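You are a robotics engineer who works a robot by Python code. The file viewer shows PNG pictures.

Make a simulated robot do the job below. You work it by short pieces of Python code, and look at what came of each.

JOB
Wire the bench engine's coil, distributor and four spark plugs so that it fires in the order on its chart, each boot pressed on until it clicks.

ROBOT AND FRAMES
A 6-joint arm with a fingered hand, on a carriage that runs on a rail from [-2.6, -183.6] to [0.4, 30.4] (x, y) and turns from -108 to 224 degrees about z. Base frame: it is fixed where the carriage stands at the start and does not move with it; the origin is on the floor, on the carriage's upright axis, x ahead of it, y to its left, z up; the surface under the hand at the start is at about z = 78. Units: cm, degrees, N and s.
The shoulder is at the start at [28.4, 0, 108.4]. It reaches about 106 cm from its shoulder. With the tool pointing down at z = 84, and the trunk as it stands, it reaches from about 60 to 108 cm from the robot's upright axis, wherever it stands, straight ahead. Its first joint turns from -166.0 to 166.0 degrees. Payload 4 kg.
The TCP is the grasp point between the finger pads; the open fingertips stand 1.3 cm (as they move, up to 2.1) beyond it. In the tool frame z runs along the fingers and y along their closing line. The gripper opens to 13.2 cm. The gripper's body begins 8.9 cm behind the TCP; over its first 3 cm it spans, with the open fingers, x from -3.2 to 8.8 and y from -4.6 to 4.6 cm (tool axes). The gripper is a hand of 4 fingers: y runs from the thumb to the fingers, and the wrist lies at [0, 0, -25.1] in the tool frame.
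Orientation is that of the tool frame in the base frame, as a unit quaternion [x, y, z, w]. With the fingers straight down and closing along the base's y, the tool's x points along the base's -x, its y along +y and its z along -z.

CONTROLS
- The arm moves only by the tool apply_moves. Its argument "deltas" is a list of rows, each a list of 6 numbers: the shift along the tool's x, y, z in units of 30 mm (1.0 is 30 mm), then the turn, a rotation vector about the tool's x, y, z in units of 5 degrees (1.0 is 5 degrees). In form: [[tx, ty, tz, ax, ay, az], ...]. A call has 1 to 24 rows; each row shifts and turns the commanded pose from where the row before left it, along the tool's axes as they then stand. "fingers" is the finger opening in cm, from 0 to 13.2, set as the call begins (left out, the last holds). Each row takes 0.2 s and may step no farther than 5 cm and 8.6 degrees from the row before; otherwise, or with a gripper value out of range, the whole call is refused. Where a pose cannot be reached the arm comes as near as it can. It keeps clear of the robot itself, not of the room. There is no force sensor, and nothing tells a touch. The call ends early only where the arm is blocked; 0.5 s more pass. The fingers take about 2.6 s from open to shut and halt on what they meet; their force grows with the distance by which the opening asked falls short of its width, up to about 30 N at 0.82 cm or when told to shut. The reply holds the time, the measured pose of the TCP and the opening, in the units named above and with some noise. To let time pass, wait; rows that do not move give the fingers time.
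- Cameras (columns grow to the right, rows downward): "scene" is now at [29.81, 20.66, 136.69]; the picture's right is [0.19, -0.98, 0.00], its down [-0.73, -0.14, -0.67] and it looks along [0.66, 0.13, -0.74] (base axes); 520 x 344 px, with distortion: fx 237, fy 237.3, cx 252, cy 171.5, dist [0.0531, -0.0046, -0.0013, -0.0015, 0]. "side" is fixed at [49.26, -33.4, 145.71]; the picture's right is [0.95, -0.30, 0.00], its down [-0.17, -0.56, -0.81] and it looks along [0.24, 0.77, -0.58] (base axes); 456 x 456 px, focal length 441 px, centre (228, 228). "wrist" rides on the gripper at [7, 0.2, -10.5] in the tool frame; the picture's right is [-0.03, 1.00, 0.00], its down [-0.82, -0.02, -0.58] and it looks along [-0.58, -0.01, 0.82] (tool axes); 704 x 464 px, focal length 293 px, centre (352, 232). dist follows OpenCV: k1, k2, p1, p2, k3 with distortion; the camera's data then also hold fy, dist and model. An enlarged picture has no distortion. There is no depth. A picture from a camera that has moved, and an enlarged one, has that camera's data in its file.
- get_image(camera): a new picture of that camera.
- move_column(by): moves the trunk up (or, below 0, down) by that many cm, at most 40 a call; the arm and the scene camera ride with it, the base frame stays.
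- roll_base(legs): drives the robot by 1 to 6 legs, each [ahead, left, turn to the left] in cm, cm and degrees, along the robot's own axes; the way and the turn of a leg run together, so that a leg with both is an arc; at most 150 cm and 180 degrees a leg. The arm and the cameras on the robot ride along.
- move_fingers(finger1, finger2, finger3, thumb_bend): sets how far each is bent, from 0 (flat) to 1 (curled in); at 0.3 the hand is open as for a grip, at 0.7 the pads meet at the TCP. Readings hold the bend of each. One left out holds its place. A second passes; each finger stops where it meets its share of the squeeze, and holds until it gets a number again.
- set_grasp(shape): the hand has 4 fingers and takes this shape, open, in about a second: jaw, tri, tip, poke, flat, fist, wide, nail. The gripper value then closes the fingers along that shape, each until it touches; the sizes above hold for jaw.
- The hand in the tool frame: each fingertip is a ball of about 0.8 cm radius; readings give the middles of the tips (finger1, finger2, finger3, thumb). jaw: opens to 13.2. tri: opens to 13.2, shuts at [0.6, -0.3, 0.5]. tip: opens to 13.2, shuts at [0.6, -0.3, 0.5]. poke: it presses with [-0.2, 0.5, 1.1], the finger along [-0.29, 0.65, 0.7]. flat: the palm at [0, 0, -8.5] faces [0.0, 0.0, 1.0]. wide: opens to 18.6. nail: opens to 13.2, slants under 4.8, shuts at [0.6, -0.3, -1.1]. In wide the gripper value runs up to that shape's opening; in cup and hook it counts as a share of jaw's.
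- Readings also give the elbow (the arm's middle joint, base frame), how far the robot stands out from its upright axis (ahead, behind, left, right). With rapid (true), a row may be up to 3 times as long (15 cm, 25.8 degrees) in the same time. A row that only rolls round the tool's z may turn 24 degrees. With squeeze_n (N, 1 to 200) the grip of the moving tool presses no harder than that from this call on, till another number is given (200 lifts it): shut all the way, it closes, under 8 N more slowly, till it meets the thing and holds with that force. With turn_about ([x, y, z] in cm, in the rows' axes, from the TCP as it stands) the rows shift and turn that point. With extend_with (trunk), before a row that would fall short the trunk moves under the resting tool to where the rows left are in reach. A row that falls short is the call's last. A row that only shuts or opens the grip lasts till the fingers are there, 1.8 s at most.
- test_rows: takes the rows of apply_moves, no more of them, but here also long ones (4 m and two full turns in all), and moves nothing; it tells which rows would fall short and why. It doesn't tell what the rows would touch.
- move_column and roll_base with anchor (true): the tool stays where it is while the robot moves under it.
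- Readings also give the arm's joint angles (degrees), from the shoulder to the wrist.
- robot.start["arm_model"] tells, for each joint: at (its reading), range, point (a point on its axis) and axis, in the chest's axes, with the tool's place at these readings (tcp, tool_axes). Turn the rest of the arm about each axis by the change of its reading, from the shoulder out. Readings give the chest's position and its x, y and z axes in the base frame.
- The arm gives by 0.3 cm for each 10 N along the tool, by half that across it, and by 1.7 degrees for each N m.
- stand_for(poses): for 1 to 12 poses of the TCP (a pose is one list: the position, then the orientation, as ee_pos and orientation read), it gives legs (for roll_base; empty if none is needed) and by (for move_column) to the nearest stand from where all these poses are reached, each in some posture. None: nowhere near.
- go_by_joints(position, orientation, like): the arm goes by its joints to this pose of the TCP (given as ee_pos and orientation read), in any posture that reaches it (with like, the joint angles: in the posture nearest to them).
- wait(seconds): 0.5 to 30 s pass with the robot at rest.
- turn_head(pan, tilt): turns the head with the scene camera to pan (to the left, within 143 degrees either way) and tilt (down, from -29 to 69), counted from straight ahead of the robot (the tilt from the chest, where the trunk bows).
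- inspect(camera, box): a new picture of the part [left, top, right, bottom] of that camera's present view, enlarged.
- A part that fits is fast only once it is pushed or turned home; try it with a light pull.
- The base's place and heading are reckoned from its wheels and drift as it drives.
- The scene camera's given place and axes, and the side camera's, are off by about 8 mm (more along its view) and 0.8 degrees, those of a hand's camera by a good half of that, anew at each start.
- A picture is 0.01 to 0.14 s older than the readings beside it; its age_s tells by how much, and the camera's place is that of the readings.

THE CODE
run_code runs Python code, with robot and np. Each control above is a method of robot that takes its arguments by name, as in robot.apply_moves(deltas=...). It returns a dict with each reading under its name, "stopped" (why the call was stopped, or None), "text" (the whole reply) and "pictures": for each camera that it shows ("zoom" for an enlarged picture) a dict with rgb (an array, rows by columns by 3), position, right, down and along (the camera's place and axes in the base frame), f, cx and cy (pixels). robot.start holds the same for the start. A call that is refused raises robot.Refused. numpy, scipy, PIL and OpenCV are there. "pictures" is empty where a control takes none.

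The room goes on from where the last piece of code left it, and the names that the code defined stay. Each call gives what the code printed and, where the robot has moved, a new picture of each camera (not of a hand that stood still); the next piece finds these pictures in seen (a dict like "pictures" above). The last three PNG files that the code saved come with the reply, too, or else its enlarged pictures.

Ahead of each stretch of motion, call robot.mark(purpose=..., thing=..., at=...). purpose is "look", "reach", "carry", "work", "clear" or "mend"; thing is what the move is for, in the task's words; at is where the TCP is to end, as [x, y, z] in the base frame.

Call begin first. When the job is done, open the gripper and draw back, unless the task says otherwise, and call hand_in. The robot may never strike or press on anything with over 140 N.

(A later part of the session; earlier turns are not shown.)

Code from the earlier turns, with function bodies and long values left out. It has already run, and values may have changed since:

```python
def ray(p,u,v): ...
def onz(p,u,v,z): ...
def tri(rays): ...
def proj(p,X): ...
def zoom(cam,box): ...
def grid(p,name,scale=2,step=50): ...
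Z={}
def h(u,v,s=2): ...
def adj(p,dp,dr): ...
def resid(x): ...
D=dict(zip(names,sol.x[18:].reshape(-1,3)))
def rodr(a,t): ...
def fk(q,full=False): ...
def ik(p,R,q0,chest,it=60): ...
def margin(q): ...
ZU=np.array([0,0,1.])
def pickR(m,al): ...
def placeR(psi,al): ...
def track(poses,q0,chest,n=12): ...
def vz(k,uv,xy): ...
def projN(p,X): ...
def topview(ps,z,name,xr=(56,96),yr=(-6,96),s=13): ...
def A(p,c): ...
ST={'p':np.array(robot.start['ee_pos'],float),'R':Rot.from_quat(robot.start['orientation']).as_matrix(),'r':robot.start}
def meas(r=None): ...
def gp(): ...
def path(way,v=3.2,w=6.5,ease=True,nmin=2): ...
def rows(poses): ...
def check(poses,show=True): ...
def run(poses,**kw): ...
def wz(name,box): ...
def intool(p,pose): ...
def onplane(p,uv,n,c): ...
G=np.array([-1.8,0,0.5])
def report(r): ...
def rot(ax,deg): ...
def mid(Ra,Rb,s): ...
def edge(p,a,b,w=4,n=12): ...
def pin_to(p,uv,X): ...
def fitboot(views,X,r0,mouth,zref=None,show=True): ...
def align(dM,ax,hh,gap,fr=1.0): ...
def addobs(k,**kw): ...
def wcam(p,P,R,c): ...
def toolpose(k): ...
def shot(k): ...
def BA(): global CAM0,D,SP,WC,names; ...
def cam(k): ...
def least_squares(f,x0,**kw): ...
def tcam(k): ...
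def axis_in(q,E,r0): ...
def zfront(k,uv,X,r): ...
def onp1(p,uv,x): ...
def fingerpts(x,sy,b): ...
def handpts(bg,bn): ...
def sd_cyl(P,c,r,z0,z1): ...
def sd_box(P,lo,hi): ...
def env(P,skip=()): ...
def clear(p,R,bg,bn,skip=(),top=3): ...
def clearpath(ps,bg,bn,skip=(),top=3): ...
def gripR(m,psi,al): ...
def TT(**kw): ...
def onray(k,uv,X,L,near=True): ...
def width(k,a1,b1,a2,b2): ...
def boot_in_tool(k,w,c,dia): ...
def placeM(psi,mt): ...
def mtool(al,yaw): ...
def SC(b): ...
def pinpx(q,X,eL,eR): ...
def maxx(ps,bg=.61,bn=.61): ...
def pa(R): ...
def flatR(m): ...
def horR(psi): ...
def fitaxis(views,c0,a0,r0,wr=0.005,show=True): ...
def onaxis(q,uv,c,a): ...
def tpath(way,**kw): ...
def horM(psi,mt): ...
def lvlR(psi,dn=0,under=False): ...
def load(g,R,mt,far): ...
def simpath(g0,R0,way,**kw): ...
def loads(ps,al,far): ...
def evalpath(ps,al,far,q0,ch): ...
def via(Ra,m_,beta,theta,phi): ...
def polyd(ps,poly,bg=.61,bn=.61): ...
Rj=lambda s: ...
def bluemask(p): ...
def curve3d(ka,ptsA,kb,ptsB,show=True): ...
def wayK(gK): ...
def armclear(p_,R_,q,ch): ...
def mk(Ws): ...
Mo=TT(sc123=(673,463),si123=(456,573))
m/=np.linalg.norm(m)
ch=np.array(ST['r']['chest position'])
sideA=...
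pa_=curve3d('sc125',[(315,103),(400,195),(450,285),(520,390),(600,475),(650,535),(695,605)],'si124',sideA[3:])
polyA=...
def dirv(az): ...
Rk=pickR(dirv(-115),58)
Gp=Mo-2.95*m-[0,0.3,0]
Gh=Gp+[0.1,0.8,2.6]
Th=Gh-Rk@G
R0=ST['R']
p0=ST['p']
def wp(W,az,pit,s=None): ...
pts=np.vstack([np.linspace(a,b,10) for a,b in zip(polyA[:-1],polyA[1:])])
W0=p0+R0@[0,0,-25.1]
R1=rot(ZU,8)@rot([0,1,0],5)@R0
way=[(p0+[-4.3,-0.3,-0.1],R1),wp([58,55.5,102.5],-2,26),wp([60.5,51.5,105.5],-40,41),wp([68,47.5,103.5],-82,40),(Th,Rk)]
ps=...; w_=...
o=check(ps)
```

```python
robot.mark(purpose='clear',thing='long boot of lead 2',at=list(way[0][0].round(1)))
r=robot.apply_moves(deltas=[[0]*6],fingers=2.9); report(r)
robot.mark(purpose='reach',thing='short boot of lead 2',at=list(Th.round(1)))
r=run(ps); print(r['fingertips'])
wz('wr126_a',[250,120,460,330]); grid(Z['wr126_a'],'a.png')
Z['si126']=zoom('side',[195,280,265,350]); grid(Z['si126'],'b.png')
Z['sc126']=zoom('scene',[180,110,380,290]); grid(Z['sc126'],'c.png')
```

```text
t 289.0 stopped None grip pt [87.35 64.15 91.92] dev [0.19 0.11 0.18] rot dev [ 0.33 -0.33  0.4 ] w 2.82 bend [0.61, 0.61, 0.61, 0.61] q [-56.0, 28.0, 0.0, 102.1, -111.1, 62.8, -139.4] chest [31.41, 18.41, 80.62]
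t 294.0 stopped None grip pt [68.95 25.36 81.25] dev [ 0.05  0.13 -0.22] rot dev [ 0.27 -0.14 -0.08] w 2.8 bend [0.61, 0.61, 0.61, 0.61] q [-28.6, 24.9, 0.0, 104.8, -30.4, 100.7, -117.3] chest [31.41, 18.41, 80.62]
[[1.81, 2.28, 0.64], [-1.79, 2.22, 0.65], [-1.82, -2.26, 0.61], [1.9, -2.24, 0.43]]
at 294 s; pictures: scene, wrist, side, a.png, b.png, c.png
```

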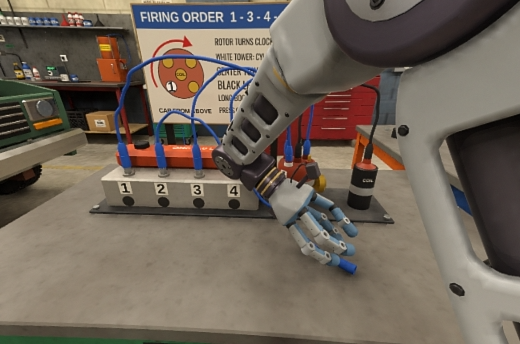

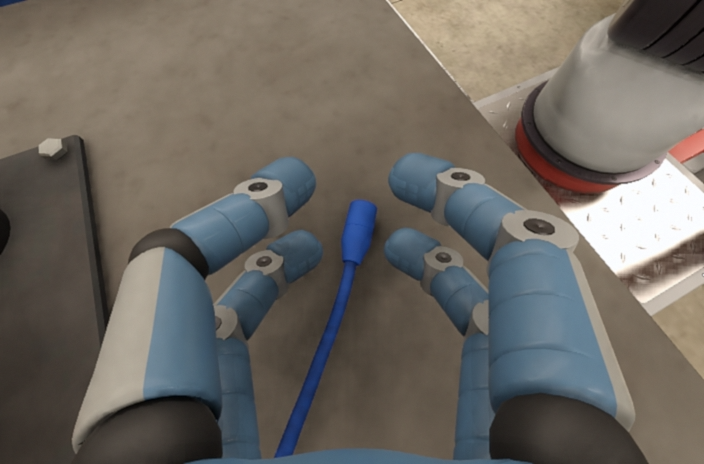

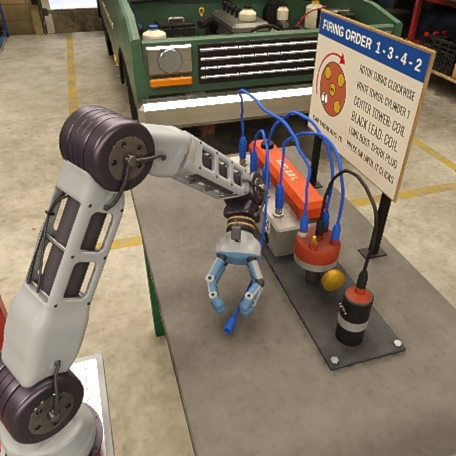

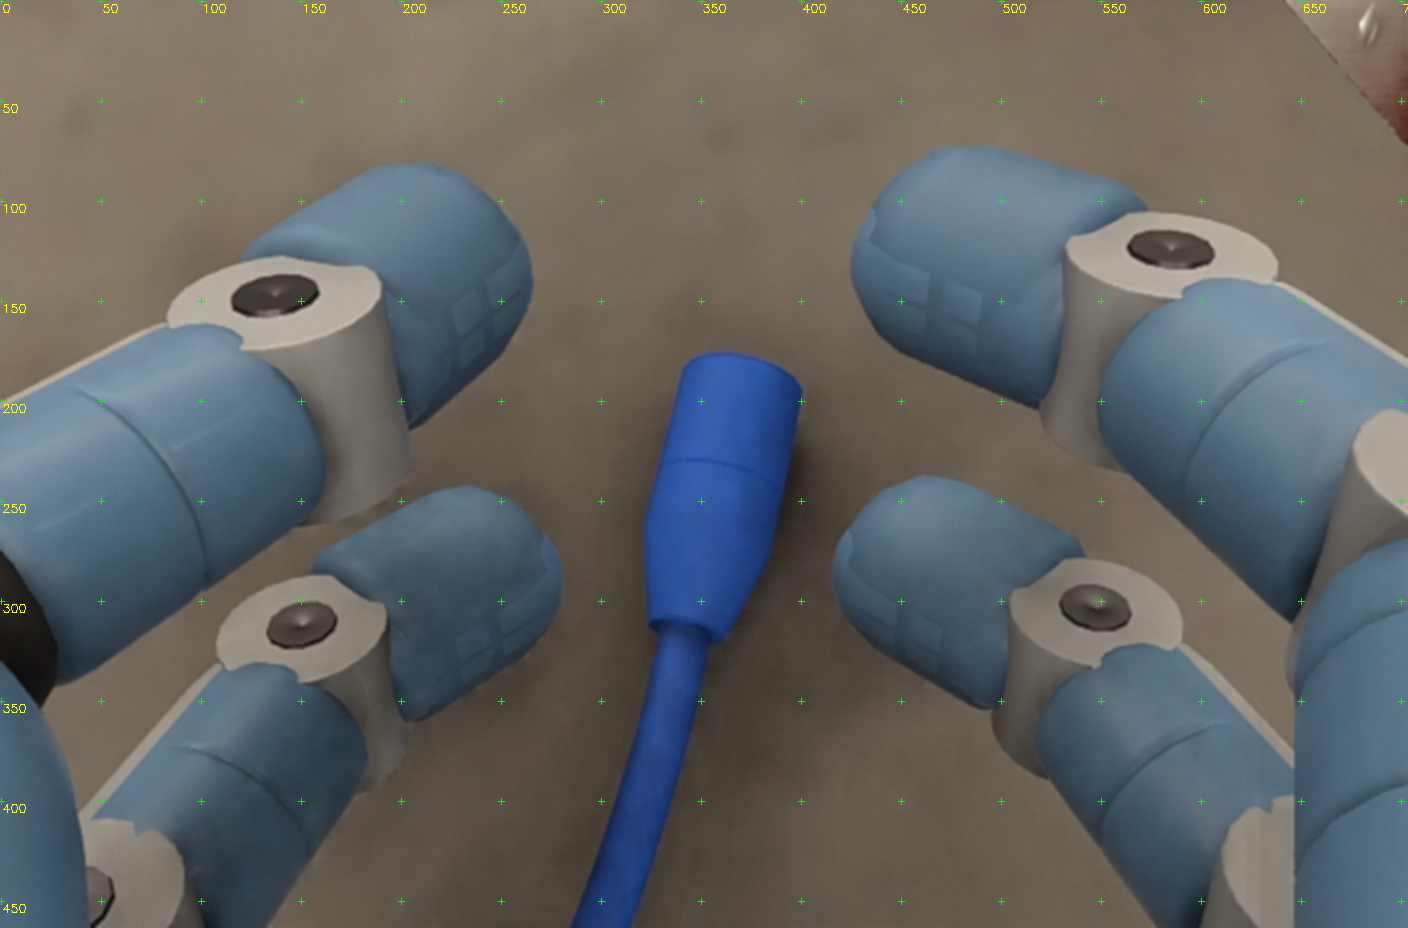

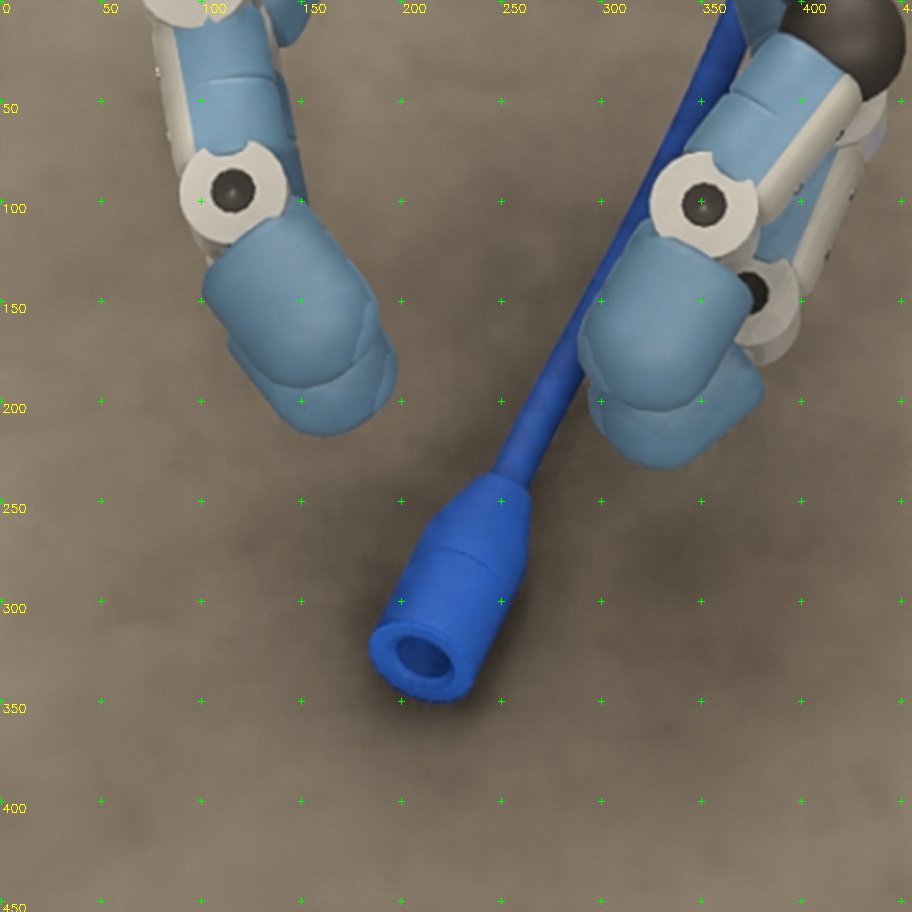

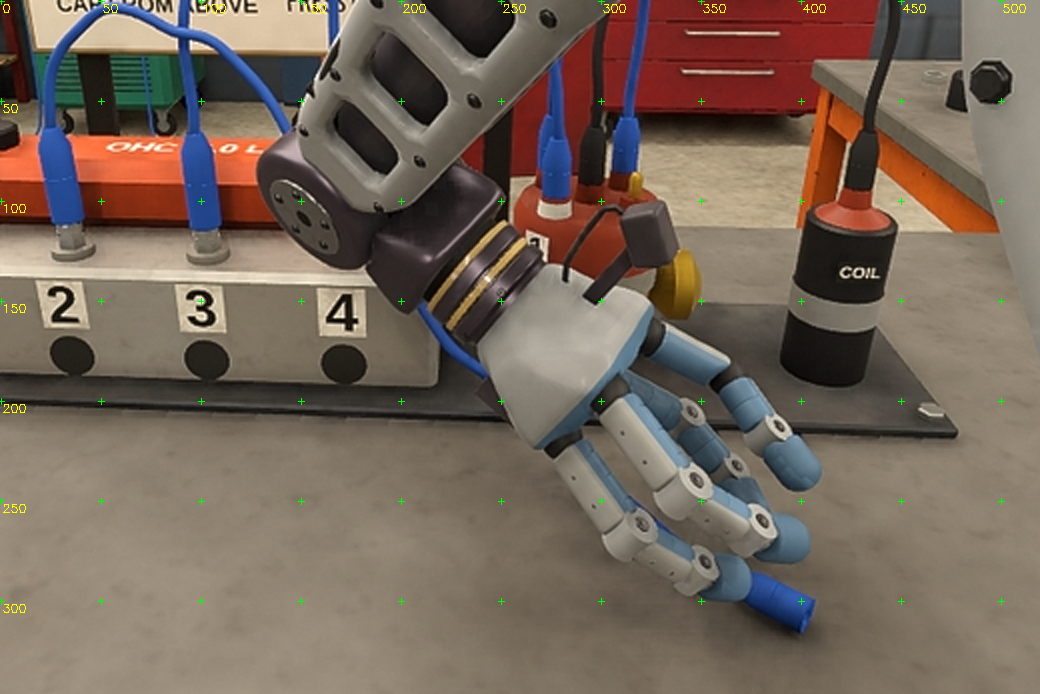

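```python
c=cam('wr126_a')
N=onz(c,*h(686,634),78.84); Mo=onz(c,*h(742,381),78.84); print(N,Mo,np.linalg.norm(N-Mo))
m=(Mo-N); m[2]=0; m/=np.linalg.norm(m); print(np.degrees(np.arctan2(m[1],m[0])))
Rk=pickR(dirv(-116.5),58.5)
Ga=Mo-2.95*m; Ga[2]=78.85; dev=np.array([0.02,0.16,0.0]); Gc=Ga-dev
ps=path([(Gc+[0,0.1,1.0],Rk),(Gc,Rk)],v=1.0); print(len(ps),polyd(ps[-1:],polyA[:-2],.61,.61),np.linalg.norm(pts-(ps[-1][0]+Rk@[0,0,-25.1]),axis=1).min())
robot.mark(purpose='reach',thing='short boot of lead 2',at=list(ps[-1][0].round(1)))
r=run(ps)
wz('wr127_a',[290,180,420,300]); grid(Z['wr127_a'],'a.png')
Z['si127']=zoom('side',[215,150,315,290]); grid(Z['si127'],'b.png')
print(r['fingertips'])
```

```text
[69.14 25.16 78.84] [66.9  22.29 78.84] 3.6451711658207104
-128.01097183849862
5 [(0.9, 'palm')] 6.169365394921112
t 295.3 stopped None grip pt [68.85 24.6  78.84] dev [ 0.17  0.13 -0.02] rot dev [0.45 0.09 0.27] w 2.82 bend [0.61, 0.61, 0.61, 0.61] q [-27.5, 26.7, 0.0, 106.4, -29.9, 98.2, -115.7] chest [31.4, 18.41, 80.63]
[[1.81, 2.28, 0.64], [-1.82, 2.16, 0.46], [-1.74, -2.29, 0.5], [1.9, -2.24, 0.43]]
at 295 s; pictures: scene, wrist, side, a.png, b.png
```

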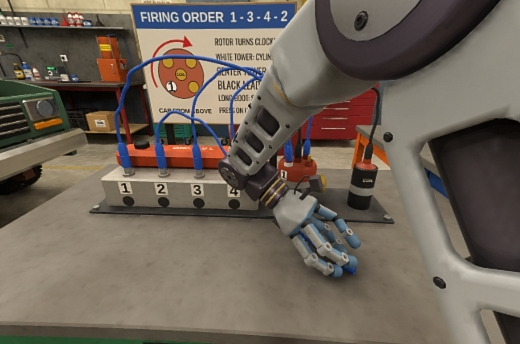

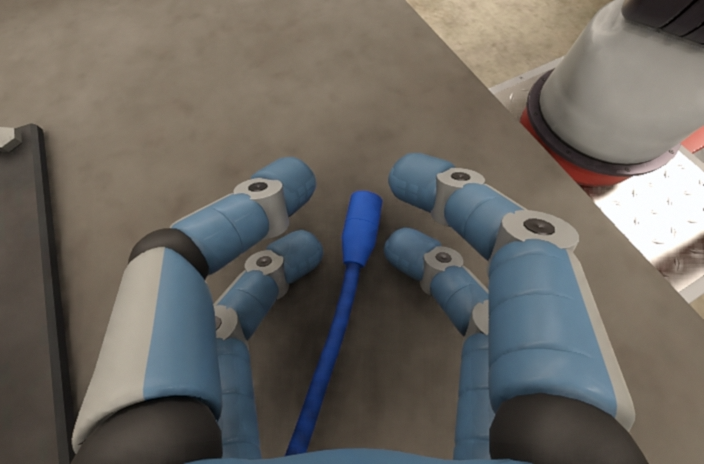

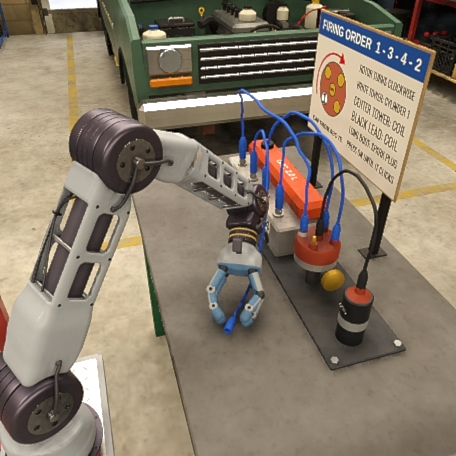

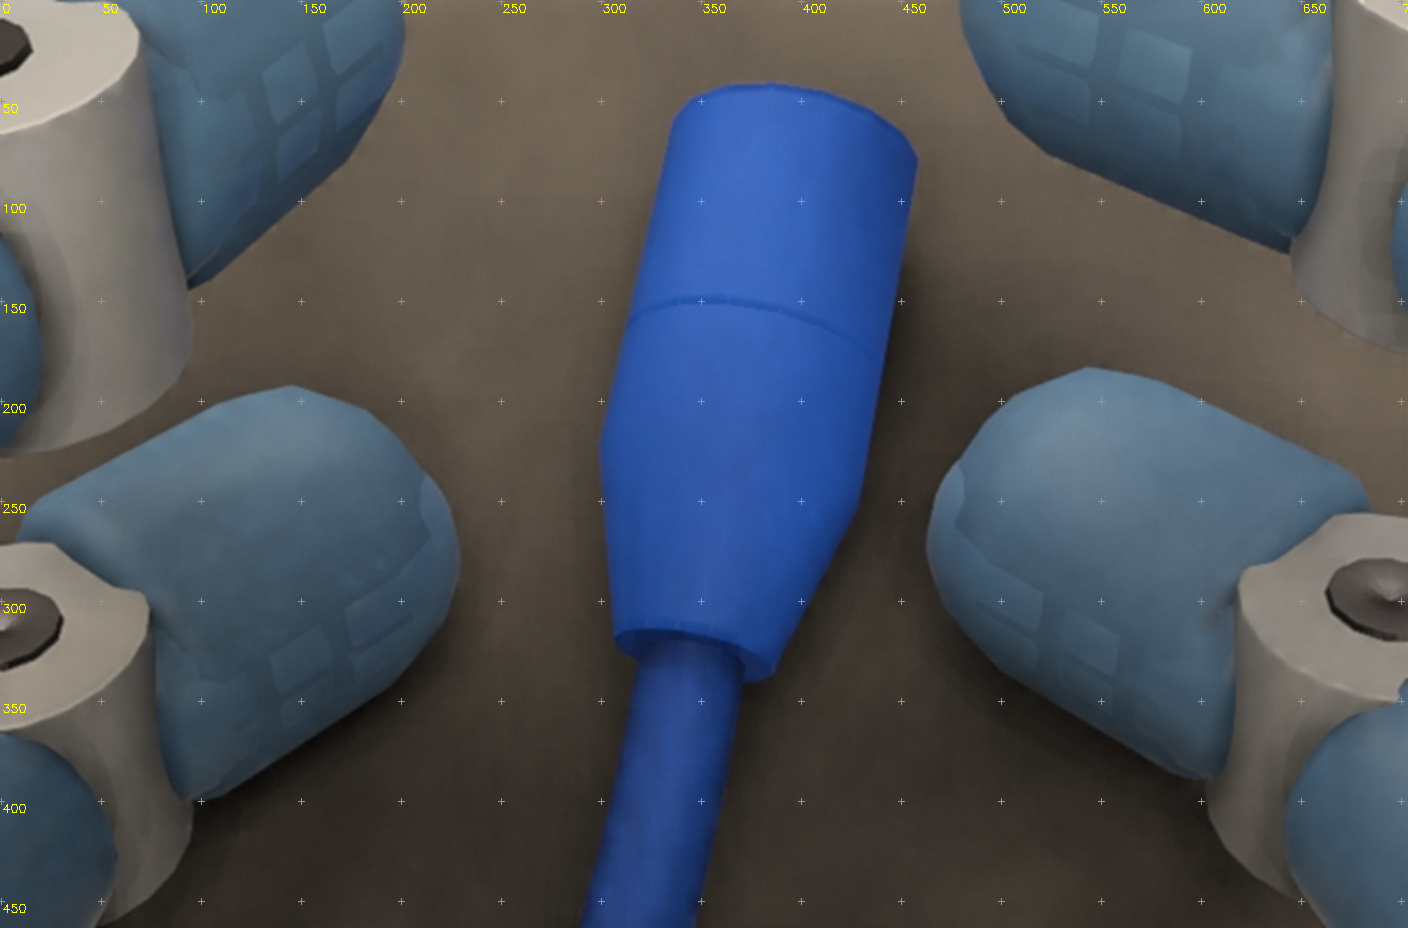

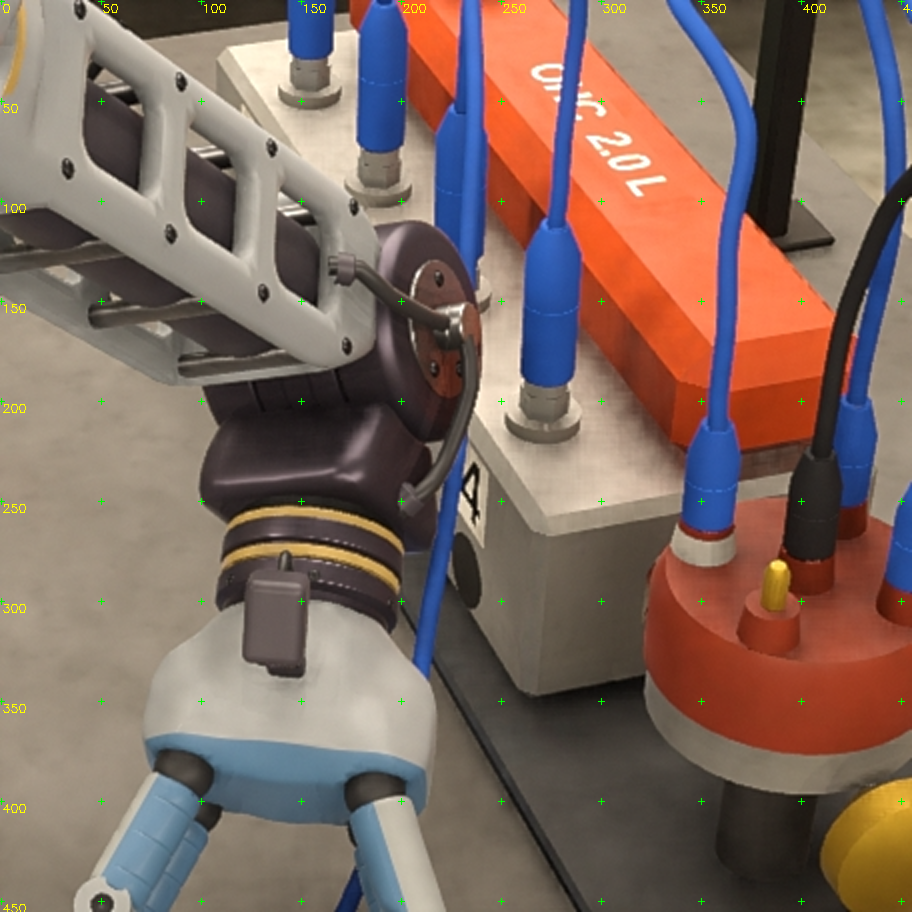

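```python
r=robot.apply_moves(deltas=[[0]*6],fingers=1.1); report(r); print(r['fingertips'])
wz('wr128_a',[290,180,420,300]); grid(Z['wr128_a'],'a.png',scale=1)
ft=np.array(r['fingertips'])
if abs(ft[1,1]+ft[2,1])<0.4:
    r=robot.move_fingers(finger2=0.85,finger3=0.85); report(r); print(r['fingertips'])
    wz('wr129_a',[290,180,420,300]); grid(Z['wr129_a'],'b.png',scale=1)
```

```text
t 296.5 stopped None grip pt [69.01 24.47 79.02] dev [0.31 0.01 0.16] rot dev [ 0.23 -0.34  0.25] w 1.1 bend [0.67, 0.67, 0.66, 0.67] q [-27.5, 26.7, 0.0, 106.4, -30.1, 98.1, -115.4] chest [31.4, 18.41, 80.63]
[[1.77, 1.37, 0.48], [-1.81, 1.31, 0.57], [-1.88, -1.5, 0.58], [1.9, -1.32, 0.47]]
t 297.7 stopped None grip pt [68.82 24.54 78.89] dev [0.13 0.07 0.03] rot dev [ 0.45 -0.02  0.21] w 1.2 bend [0.67, 0.68, 0.68, 0.67] q [-27.5, 26.7, 0.0, 106.5, -30.0, 98.1, -115.6] chest [31.4, 18.41, 80.63]
[[1.77, 1.37, 0.48], [-1.76, 1.2, 0.54], [-1.77, -1.16, 0.42], [1.9, -1.32, 0.47]]
at 298 s; pictures: scene, wrist, side, a.png, b.png
```

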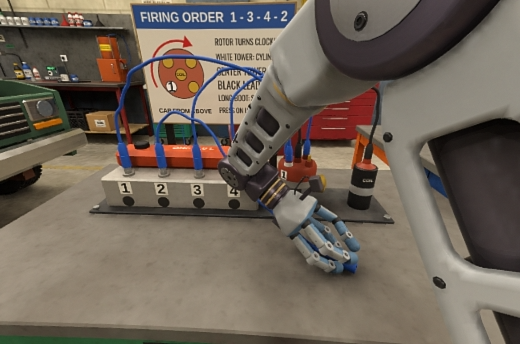

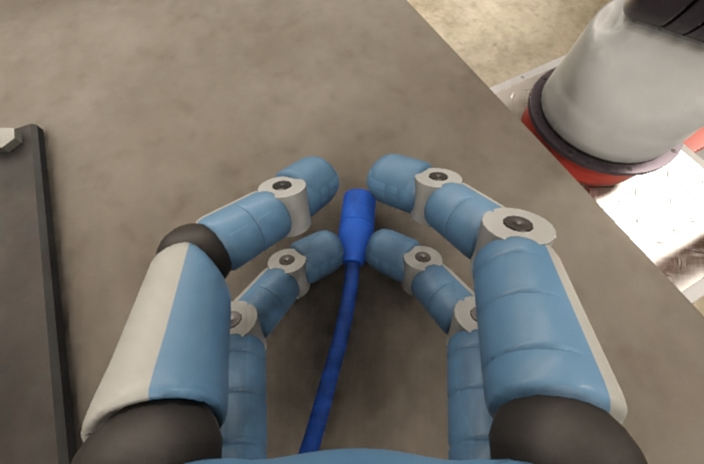

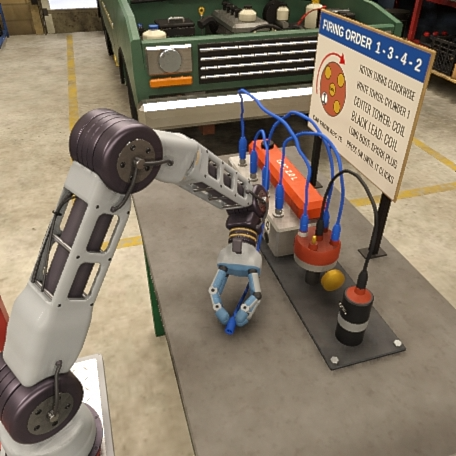

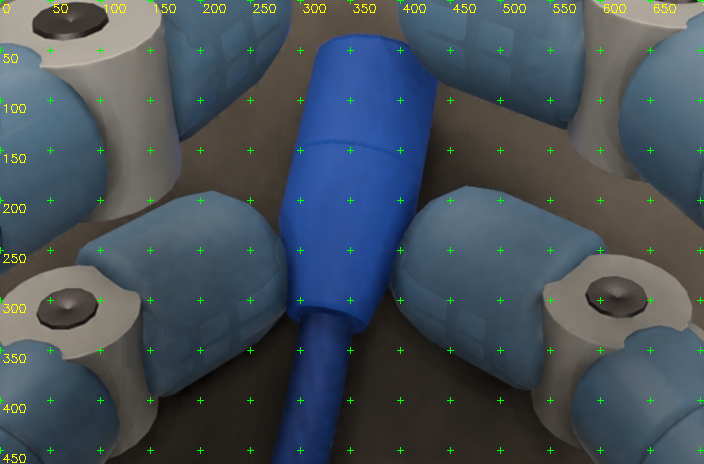

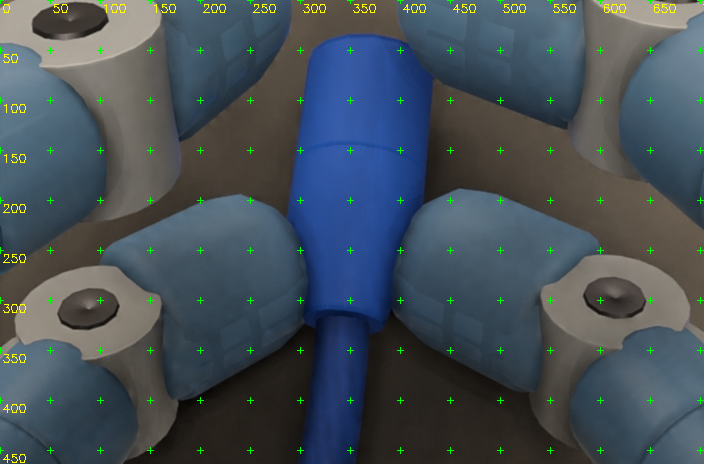

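```python
robot.mark(purpose='carry',thing='short boot of lead 2',at=list((ST['p']+[0,0,1.0]).round(1)))
ps=path([(gp()+[0.1,0,1.0],Rk)],v=0.45,ease=False); r=run(ps); print(r['fingertips'])
r=robot.move_fingers(finger2=0.85,finger3=0.85); report(r); print(r['fingertips'])
wz('wr130_a',[290,180,420,300]); grid(Z['wr130_a'],'a.png',scale=1)
mH=dirv(-116.5); Rb=placeR(20,58.5); g0=gp()
Gh=D['T2']+[0,0,1.7+3.0]-np.array([0.03,0.2,0.0])
for b1,b2,b3 in [(0,2,12),(4,14,28),(6,20,36)]:
    Rv=via(Rk,mH,b3,58,86)
    way=[(g0+[0.6,0.2,1.6],via(Rk,mH,b1,4,30)),(g0+[3.3,0.6,6.5],via(Rk,mH,b2,25,66)),(np.array([77.8,26.0,94.3]),Rv),(np.array([83.2,27.2,98.3]),mid(Rv,Rb,.85)),(Gh,Rb)]
    for w_ in np.arange(6.5,8.3,0.1):
        ps=path(way,v=3.2,w=w_)
        if len(ps)<=24: break
    o=check(ps); print(w_,[pa(R_) for _,R_ in way])
    print(clearpath(ps,.69,.67,top=4)); print(loads(ps,58.5,(86,50)))
```

```text
t 298.8 stopped None grip pt [68.9  24.54 79.72] dev [ 0.11  0.07 -0.14] rot dev [ 0.5  -0.1   0.24] w 1.2 bend [0.67, 0.68, 0.68, 0.67] q [-27.5, 26.1, 0.0, 105.8, -30.1, 99.2, -116.3] chest [31.41, 18.41, 80.62]
[[1.77, 1.37, 0.48], [-1.76, 1.2, 0.54], [-1.77, -1.16, 0.42], [1.9, -1.32, 0.47]]
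t 299.6 stopped None grip pt [68.9  24.54 79.71] dev [ 0.11  0.07 -0.15] rot dev [ 0.5  -0.1   0.24] w 1.2 bend [0.67, 0.68, 0.69, 0.67] q [-27.5, 26.1, 0.0, 105.8, -30.1, 99.2, -116.3] chest [31.41, 18.41, 80.62]
[[1.77, 1.37, 0.48], [-1.76, 1.2, 0.54], [-1.83, -1.08, 0.42], [1.9, -1.32, 0.47]]
n 24 end q [  -6.    0.  102.   10.   47. -108.] err 0.0 max dq 12.7 margin 16.0 min|J5| 47.0
6.999999999999998 [(-99, 31, -30), (-80, 34, -56), (-53, 48, -32), (8, 60, -5), (20, 58, 0)]
[((1.09, 0), ('grip', 'table')), ((1.87, 23), ('grip', 'T1c')), ((2.11, 23), ('grip', 'TCc')), ((2.79, 23), ('grip', 'TC'))]
[ 5.  7. 10. 13. 16. 20. 23. 26. 28. 29. 28. 28. 28. 26. 22. 16. 17. 24. 32. 40. 48. 53. 48. 44.]
n 24 end q [  -6.    0.  102.   10.   47. -108.] err 0.0 max dq 11.7 margin 16.0 min|J5| 47.0
6.6 [(-95, 31, -30), (-68, 34, -56), (-37, 48, -32), (10, 59, -5), (20, 58, 0)]
[((1.08, 0), ('grip', 'table')), ((1.87, 23), ('grip', 'T1c')), ((2.11, 23), ('grip', 'TCc')), ((2.79, 23), ('grip', 'TC'))]
[ 5.  7. 10. 14. 17. 21. 26. 31. 34. 37. 38. 39. 41. 42. 41. 39. 34. 36. 42. 47. 53. 56. 49. 44.]
n 24 end q [  -6.    0.  102.   10.   47. -108.] err 0.0 max dq 11.6 margin 16.0 min|J5| 46.0
6.6 [(-93, 31, -30), (-62, 34, -56), (-29, 48, -32), (11, 59, -5), (20, 58, 0)]
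[((1.08, 0), ('grip', 'table')), ((1.87, 23), ('grip', 'T1c')), ((2.11, 23), ('grip', 'TCc')), ((2.79, 23), ('grip', 'TC'))]
[ 5.  7. 11. 14. 18. 22. 27. 33. 37. 41. 43. 44. 46. 48. 49. 48. 45. 44. 48. 52. 56. 57. 50. 44.]
at 300 s; pictures: scene, wrist, side, a.png
```

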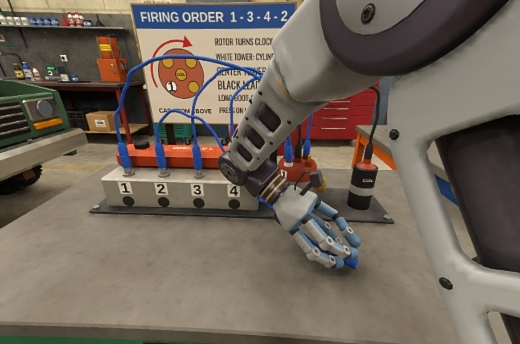

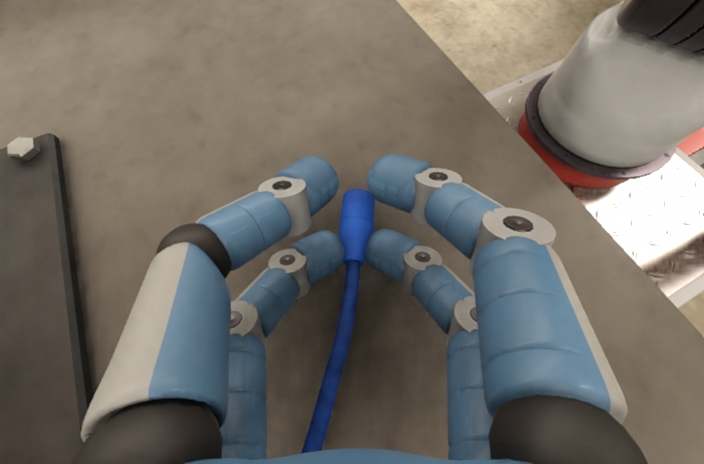

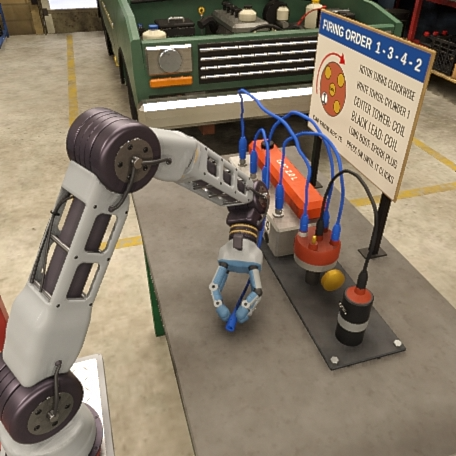

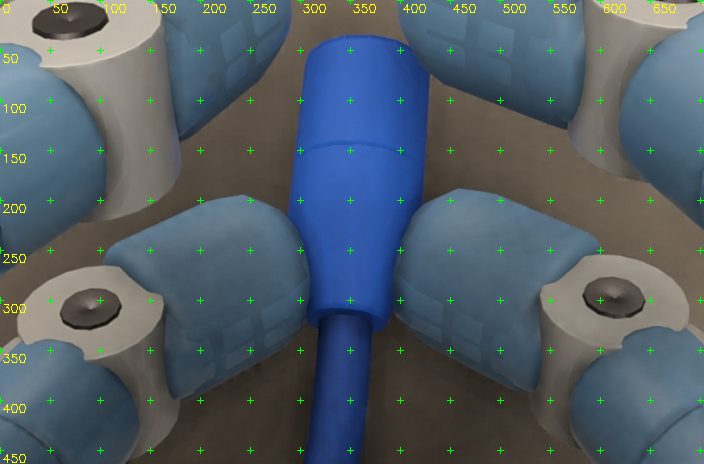

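```python
Rb=placeR(16,58.5); Rv=via(Rk,mH,16,58,86)
way=[(g0+[0.6,0.2,1.6],via(Rk,mH,0,4,30)),(g0+[3.3,0.6,6.5],via(Rk,mH,4,25,66)),(np.array([77.8,26.0,94.3]),Rv),(np.array([83.2,27.2,98.3]),mid(Rv,Rb,.85)),(Gh,Rb)]
for w_ in np.arange(6.3,8.3,0.1):
    ps=path(way,v=3.2,w=w_)
    if len(ps)<=24: break
o=check(ps); cp=clearpath(ps,.69,.67,top=4); print(w_,cp,loads(ps,58.5,(86,50)))
t_=robot.test_rows(deltas=rows(ps))['text']; print(t_[:120])
if t_.startswith('every row') and cp[0][0][0]>0.9:
    robot.mark(purpose='carry',thing='short boot of lead 2 to its tower',at=list(ps[-1][0].round(1)))
    r=run(ps); print(r['fingertips'])
    wz('wr131_a',[250,90,460,290]); grid(Z['wr131_a'],'a.png')
    Z['si131']=zoom('side',[283,195,348,260]); grid(Z['si131'],'b.png')
```

```text
n 24 end q [  -8.    0.  102.    6.   47. -101.] err 0.0 max dq 11.3 margin 16.0 min|J5| 47.0
6.799999999999998 [((1.08, 0), ('grip', 'table')), ((1.67, 23), ('grip', 'T1c')), ((2.04, 23), ('grip', 'TCc')), ((2.73, 23), ('grip', 'TC'))] [ 5.  7. 10. 13. 16. 19. 23. 27. 29. 30. 30. 30. 31. 30. 28. 24. 19. 24. 31. 37. 43. 46. 39. 34.]
every row is in reach
fingertips at the last pose, as now bent (base frame): [[83.7, 28.7, 96.2], [86.7, 29.4, 98.1], [8
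t 305.0 stopped None grip pt [87.01 28.41 98.26] dev [0.01 0.27 0.26] rot dev [ 0.39 -0.45  0.21] w 1.2 bend [0.67, 0.68, 0.69, 0.67] q [-7.2, -0.2, 0.0, 102.5, 6.5, 46.3, -101.6] chest [31.41, 18.41, 80.62]
[[1.77, 1.37, 0.48], [-1.79, 1.22, 0.48], [-1.83, -1.08, 0.42], [1.9, -1.32, 0.47]]
at 305 s; pictures: scene, wrist, side, a.png, b.png
```

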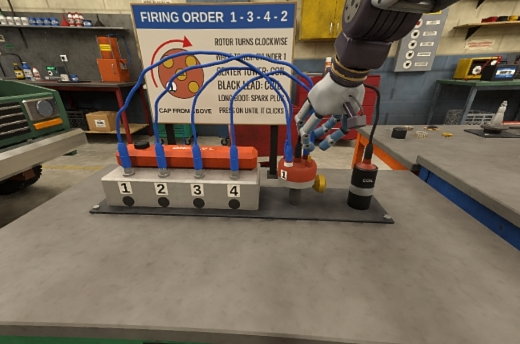

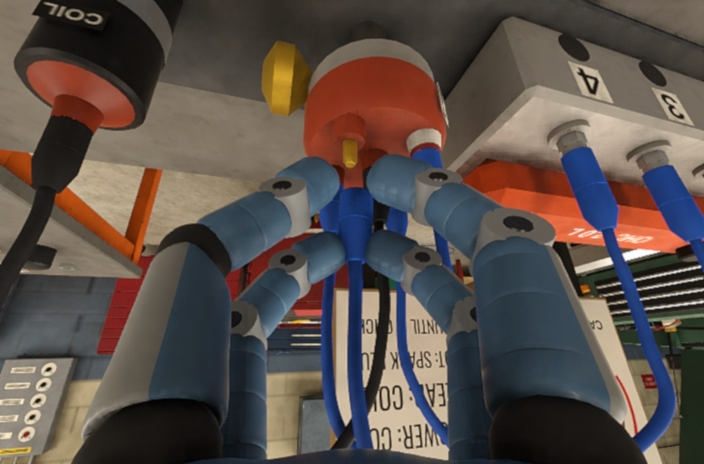

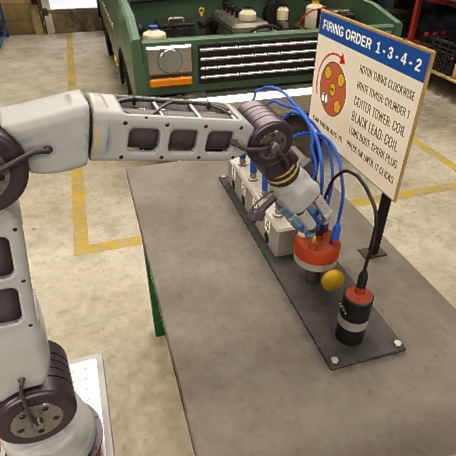

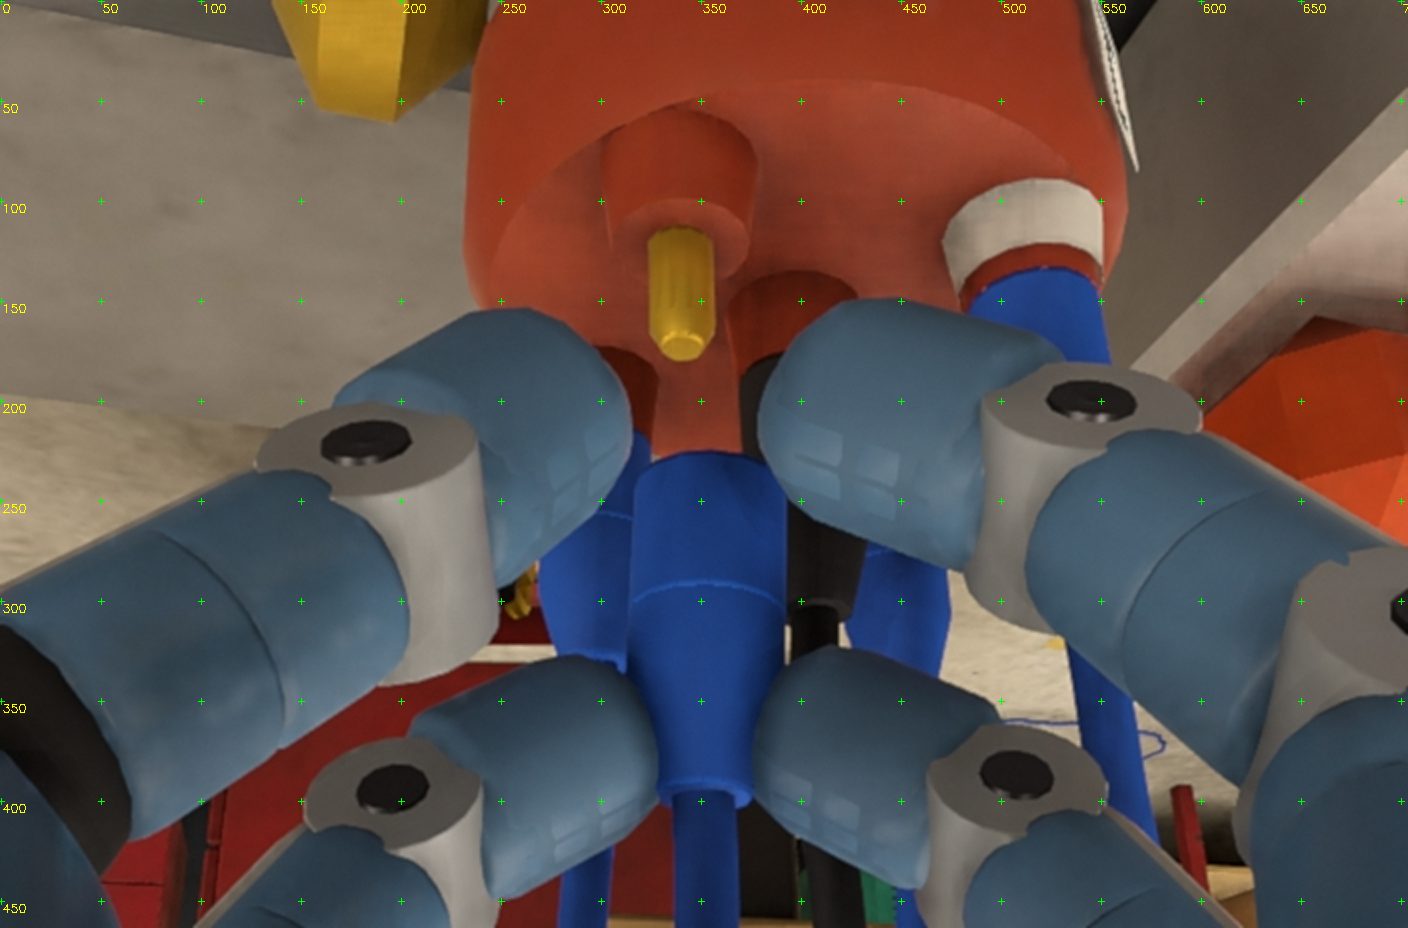

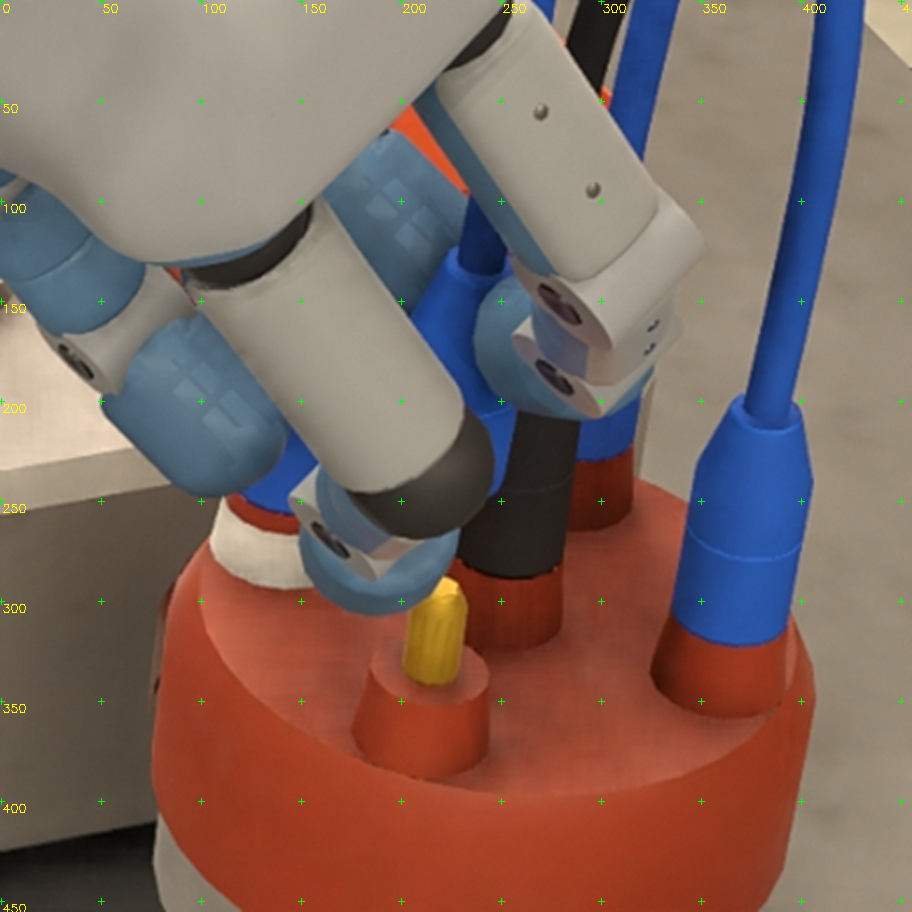

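```python
X=D['T2']
V=[(cam('wr131_a'),(682,346),[((635,505),(628,645),-1),((787,510),(786,640),1)]),
   (cam('si131'),(444,587),[((516,420),(508,470),1)])]
dM,ax=fitboot(V,X,0.85,(0,(711,497)))
fitboot(V[:1],X,0.85,(0,(711,497)))
wz('wr131_b',[320,170,395,260]); grid(Z['wr131_b'],'a.png')
```

```text
cam shift [0.   0.05 0.02]
cam shift [-0.03  0.02 -0.  ]
rms 0.004 r 0.848 mouth - pin [-0.15  0.24  2.07] tilt (top toward x,y) deg [ 1.2 -2.4]
cam shift [0.   0.05 0.02]
rms 0.005 r 0.85 mouth - pin [-0.08  0.26  2.03] tilt (top toward x,y) deg [-0.  -2.8]
at 305 s; pictures: a.png
```

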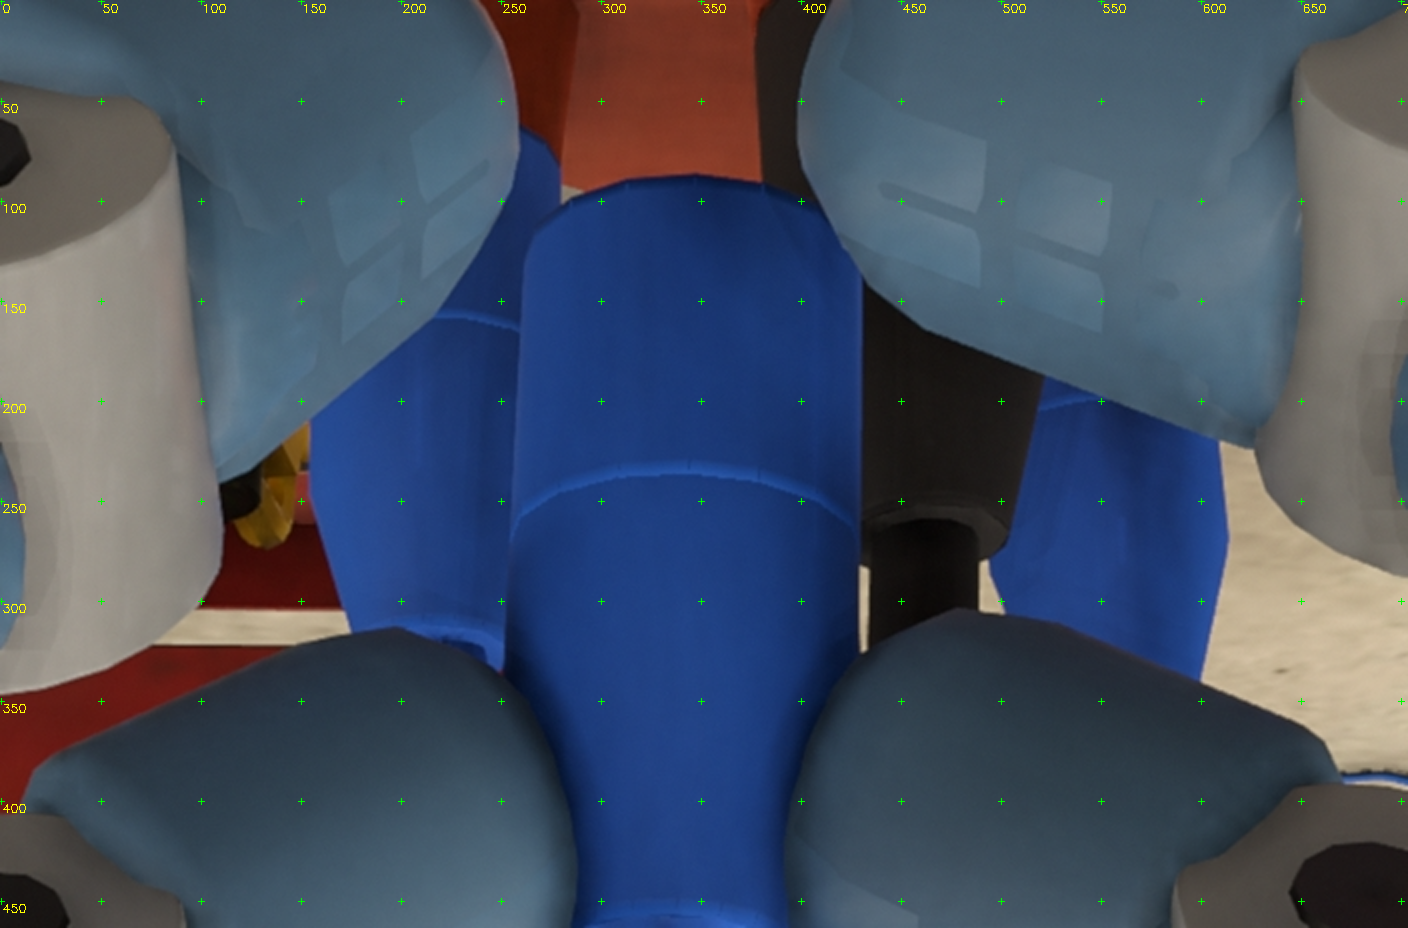

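```python
g,R_=align(np.array([-0.12,0.2,2.05]),np.array([0.012,-0.044,1])/np.linalg.norm([0.012,-0.044,1]),3.0,0.45)
ps=path([(g,R_)],v=0.8,w=3); robot.mark(purpose='carry',thing='short boot of lead 2 to its tower',at=list(ps[-1][0].round(1)))
r=run(ps)
wz('wr132_a',[280,130,430,280]); grid(Z['wr132_a'],'a.png')
Z['si132']=zoom('side',[283,195,348,260]); grid(Z['si132'],'b.png')
```

```text
t 306.5 stopped None grip pt [87.12 28.19 96.57] dev [0.03 0.12 0.17] rot dev [0.52 0.02 0.26] w 1.2 bend [0.67, 0.68, 0.69, 0.67] q [-8.2, 0.2, 0.0, 104.6, 3.1, 43.6, -99.7] chest [31.41, 18.41, 80.62]
at 307 s; pictures: scene, wrist, side, a.png, b.png
```

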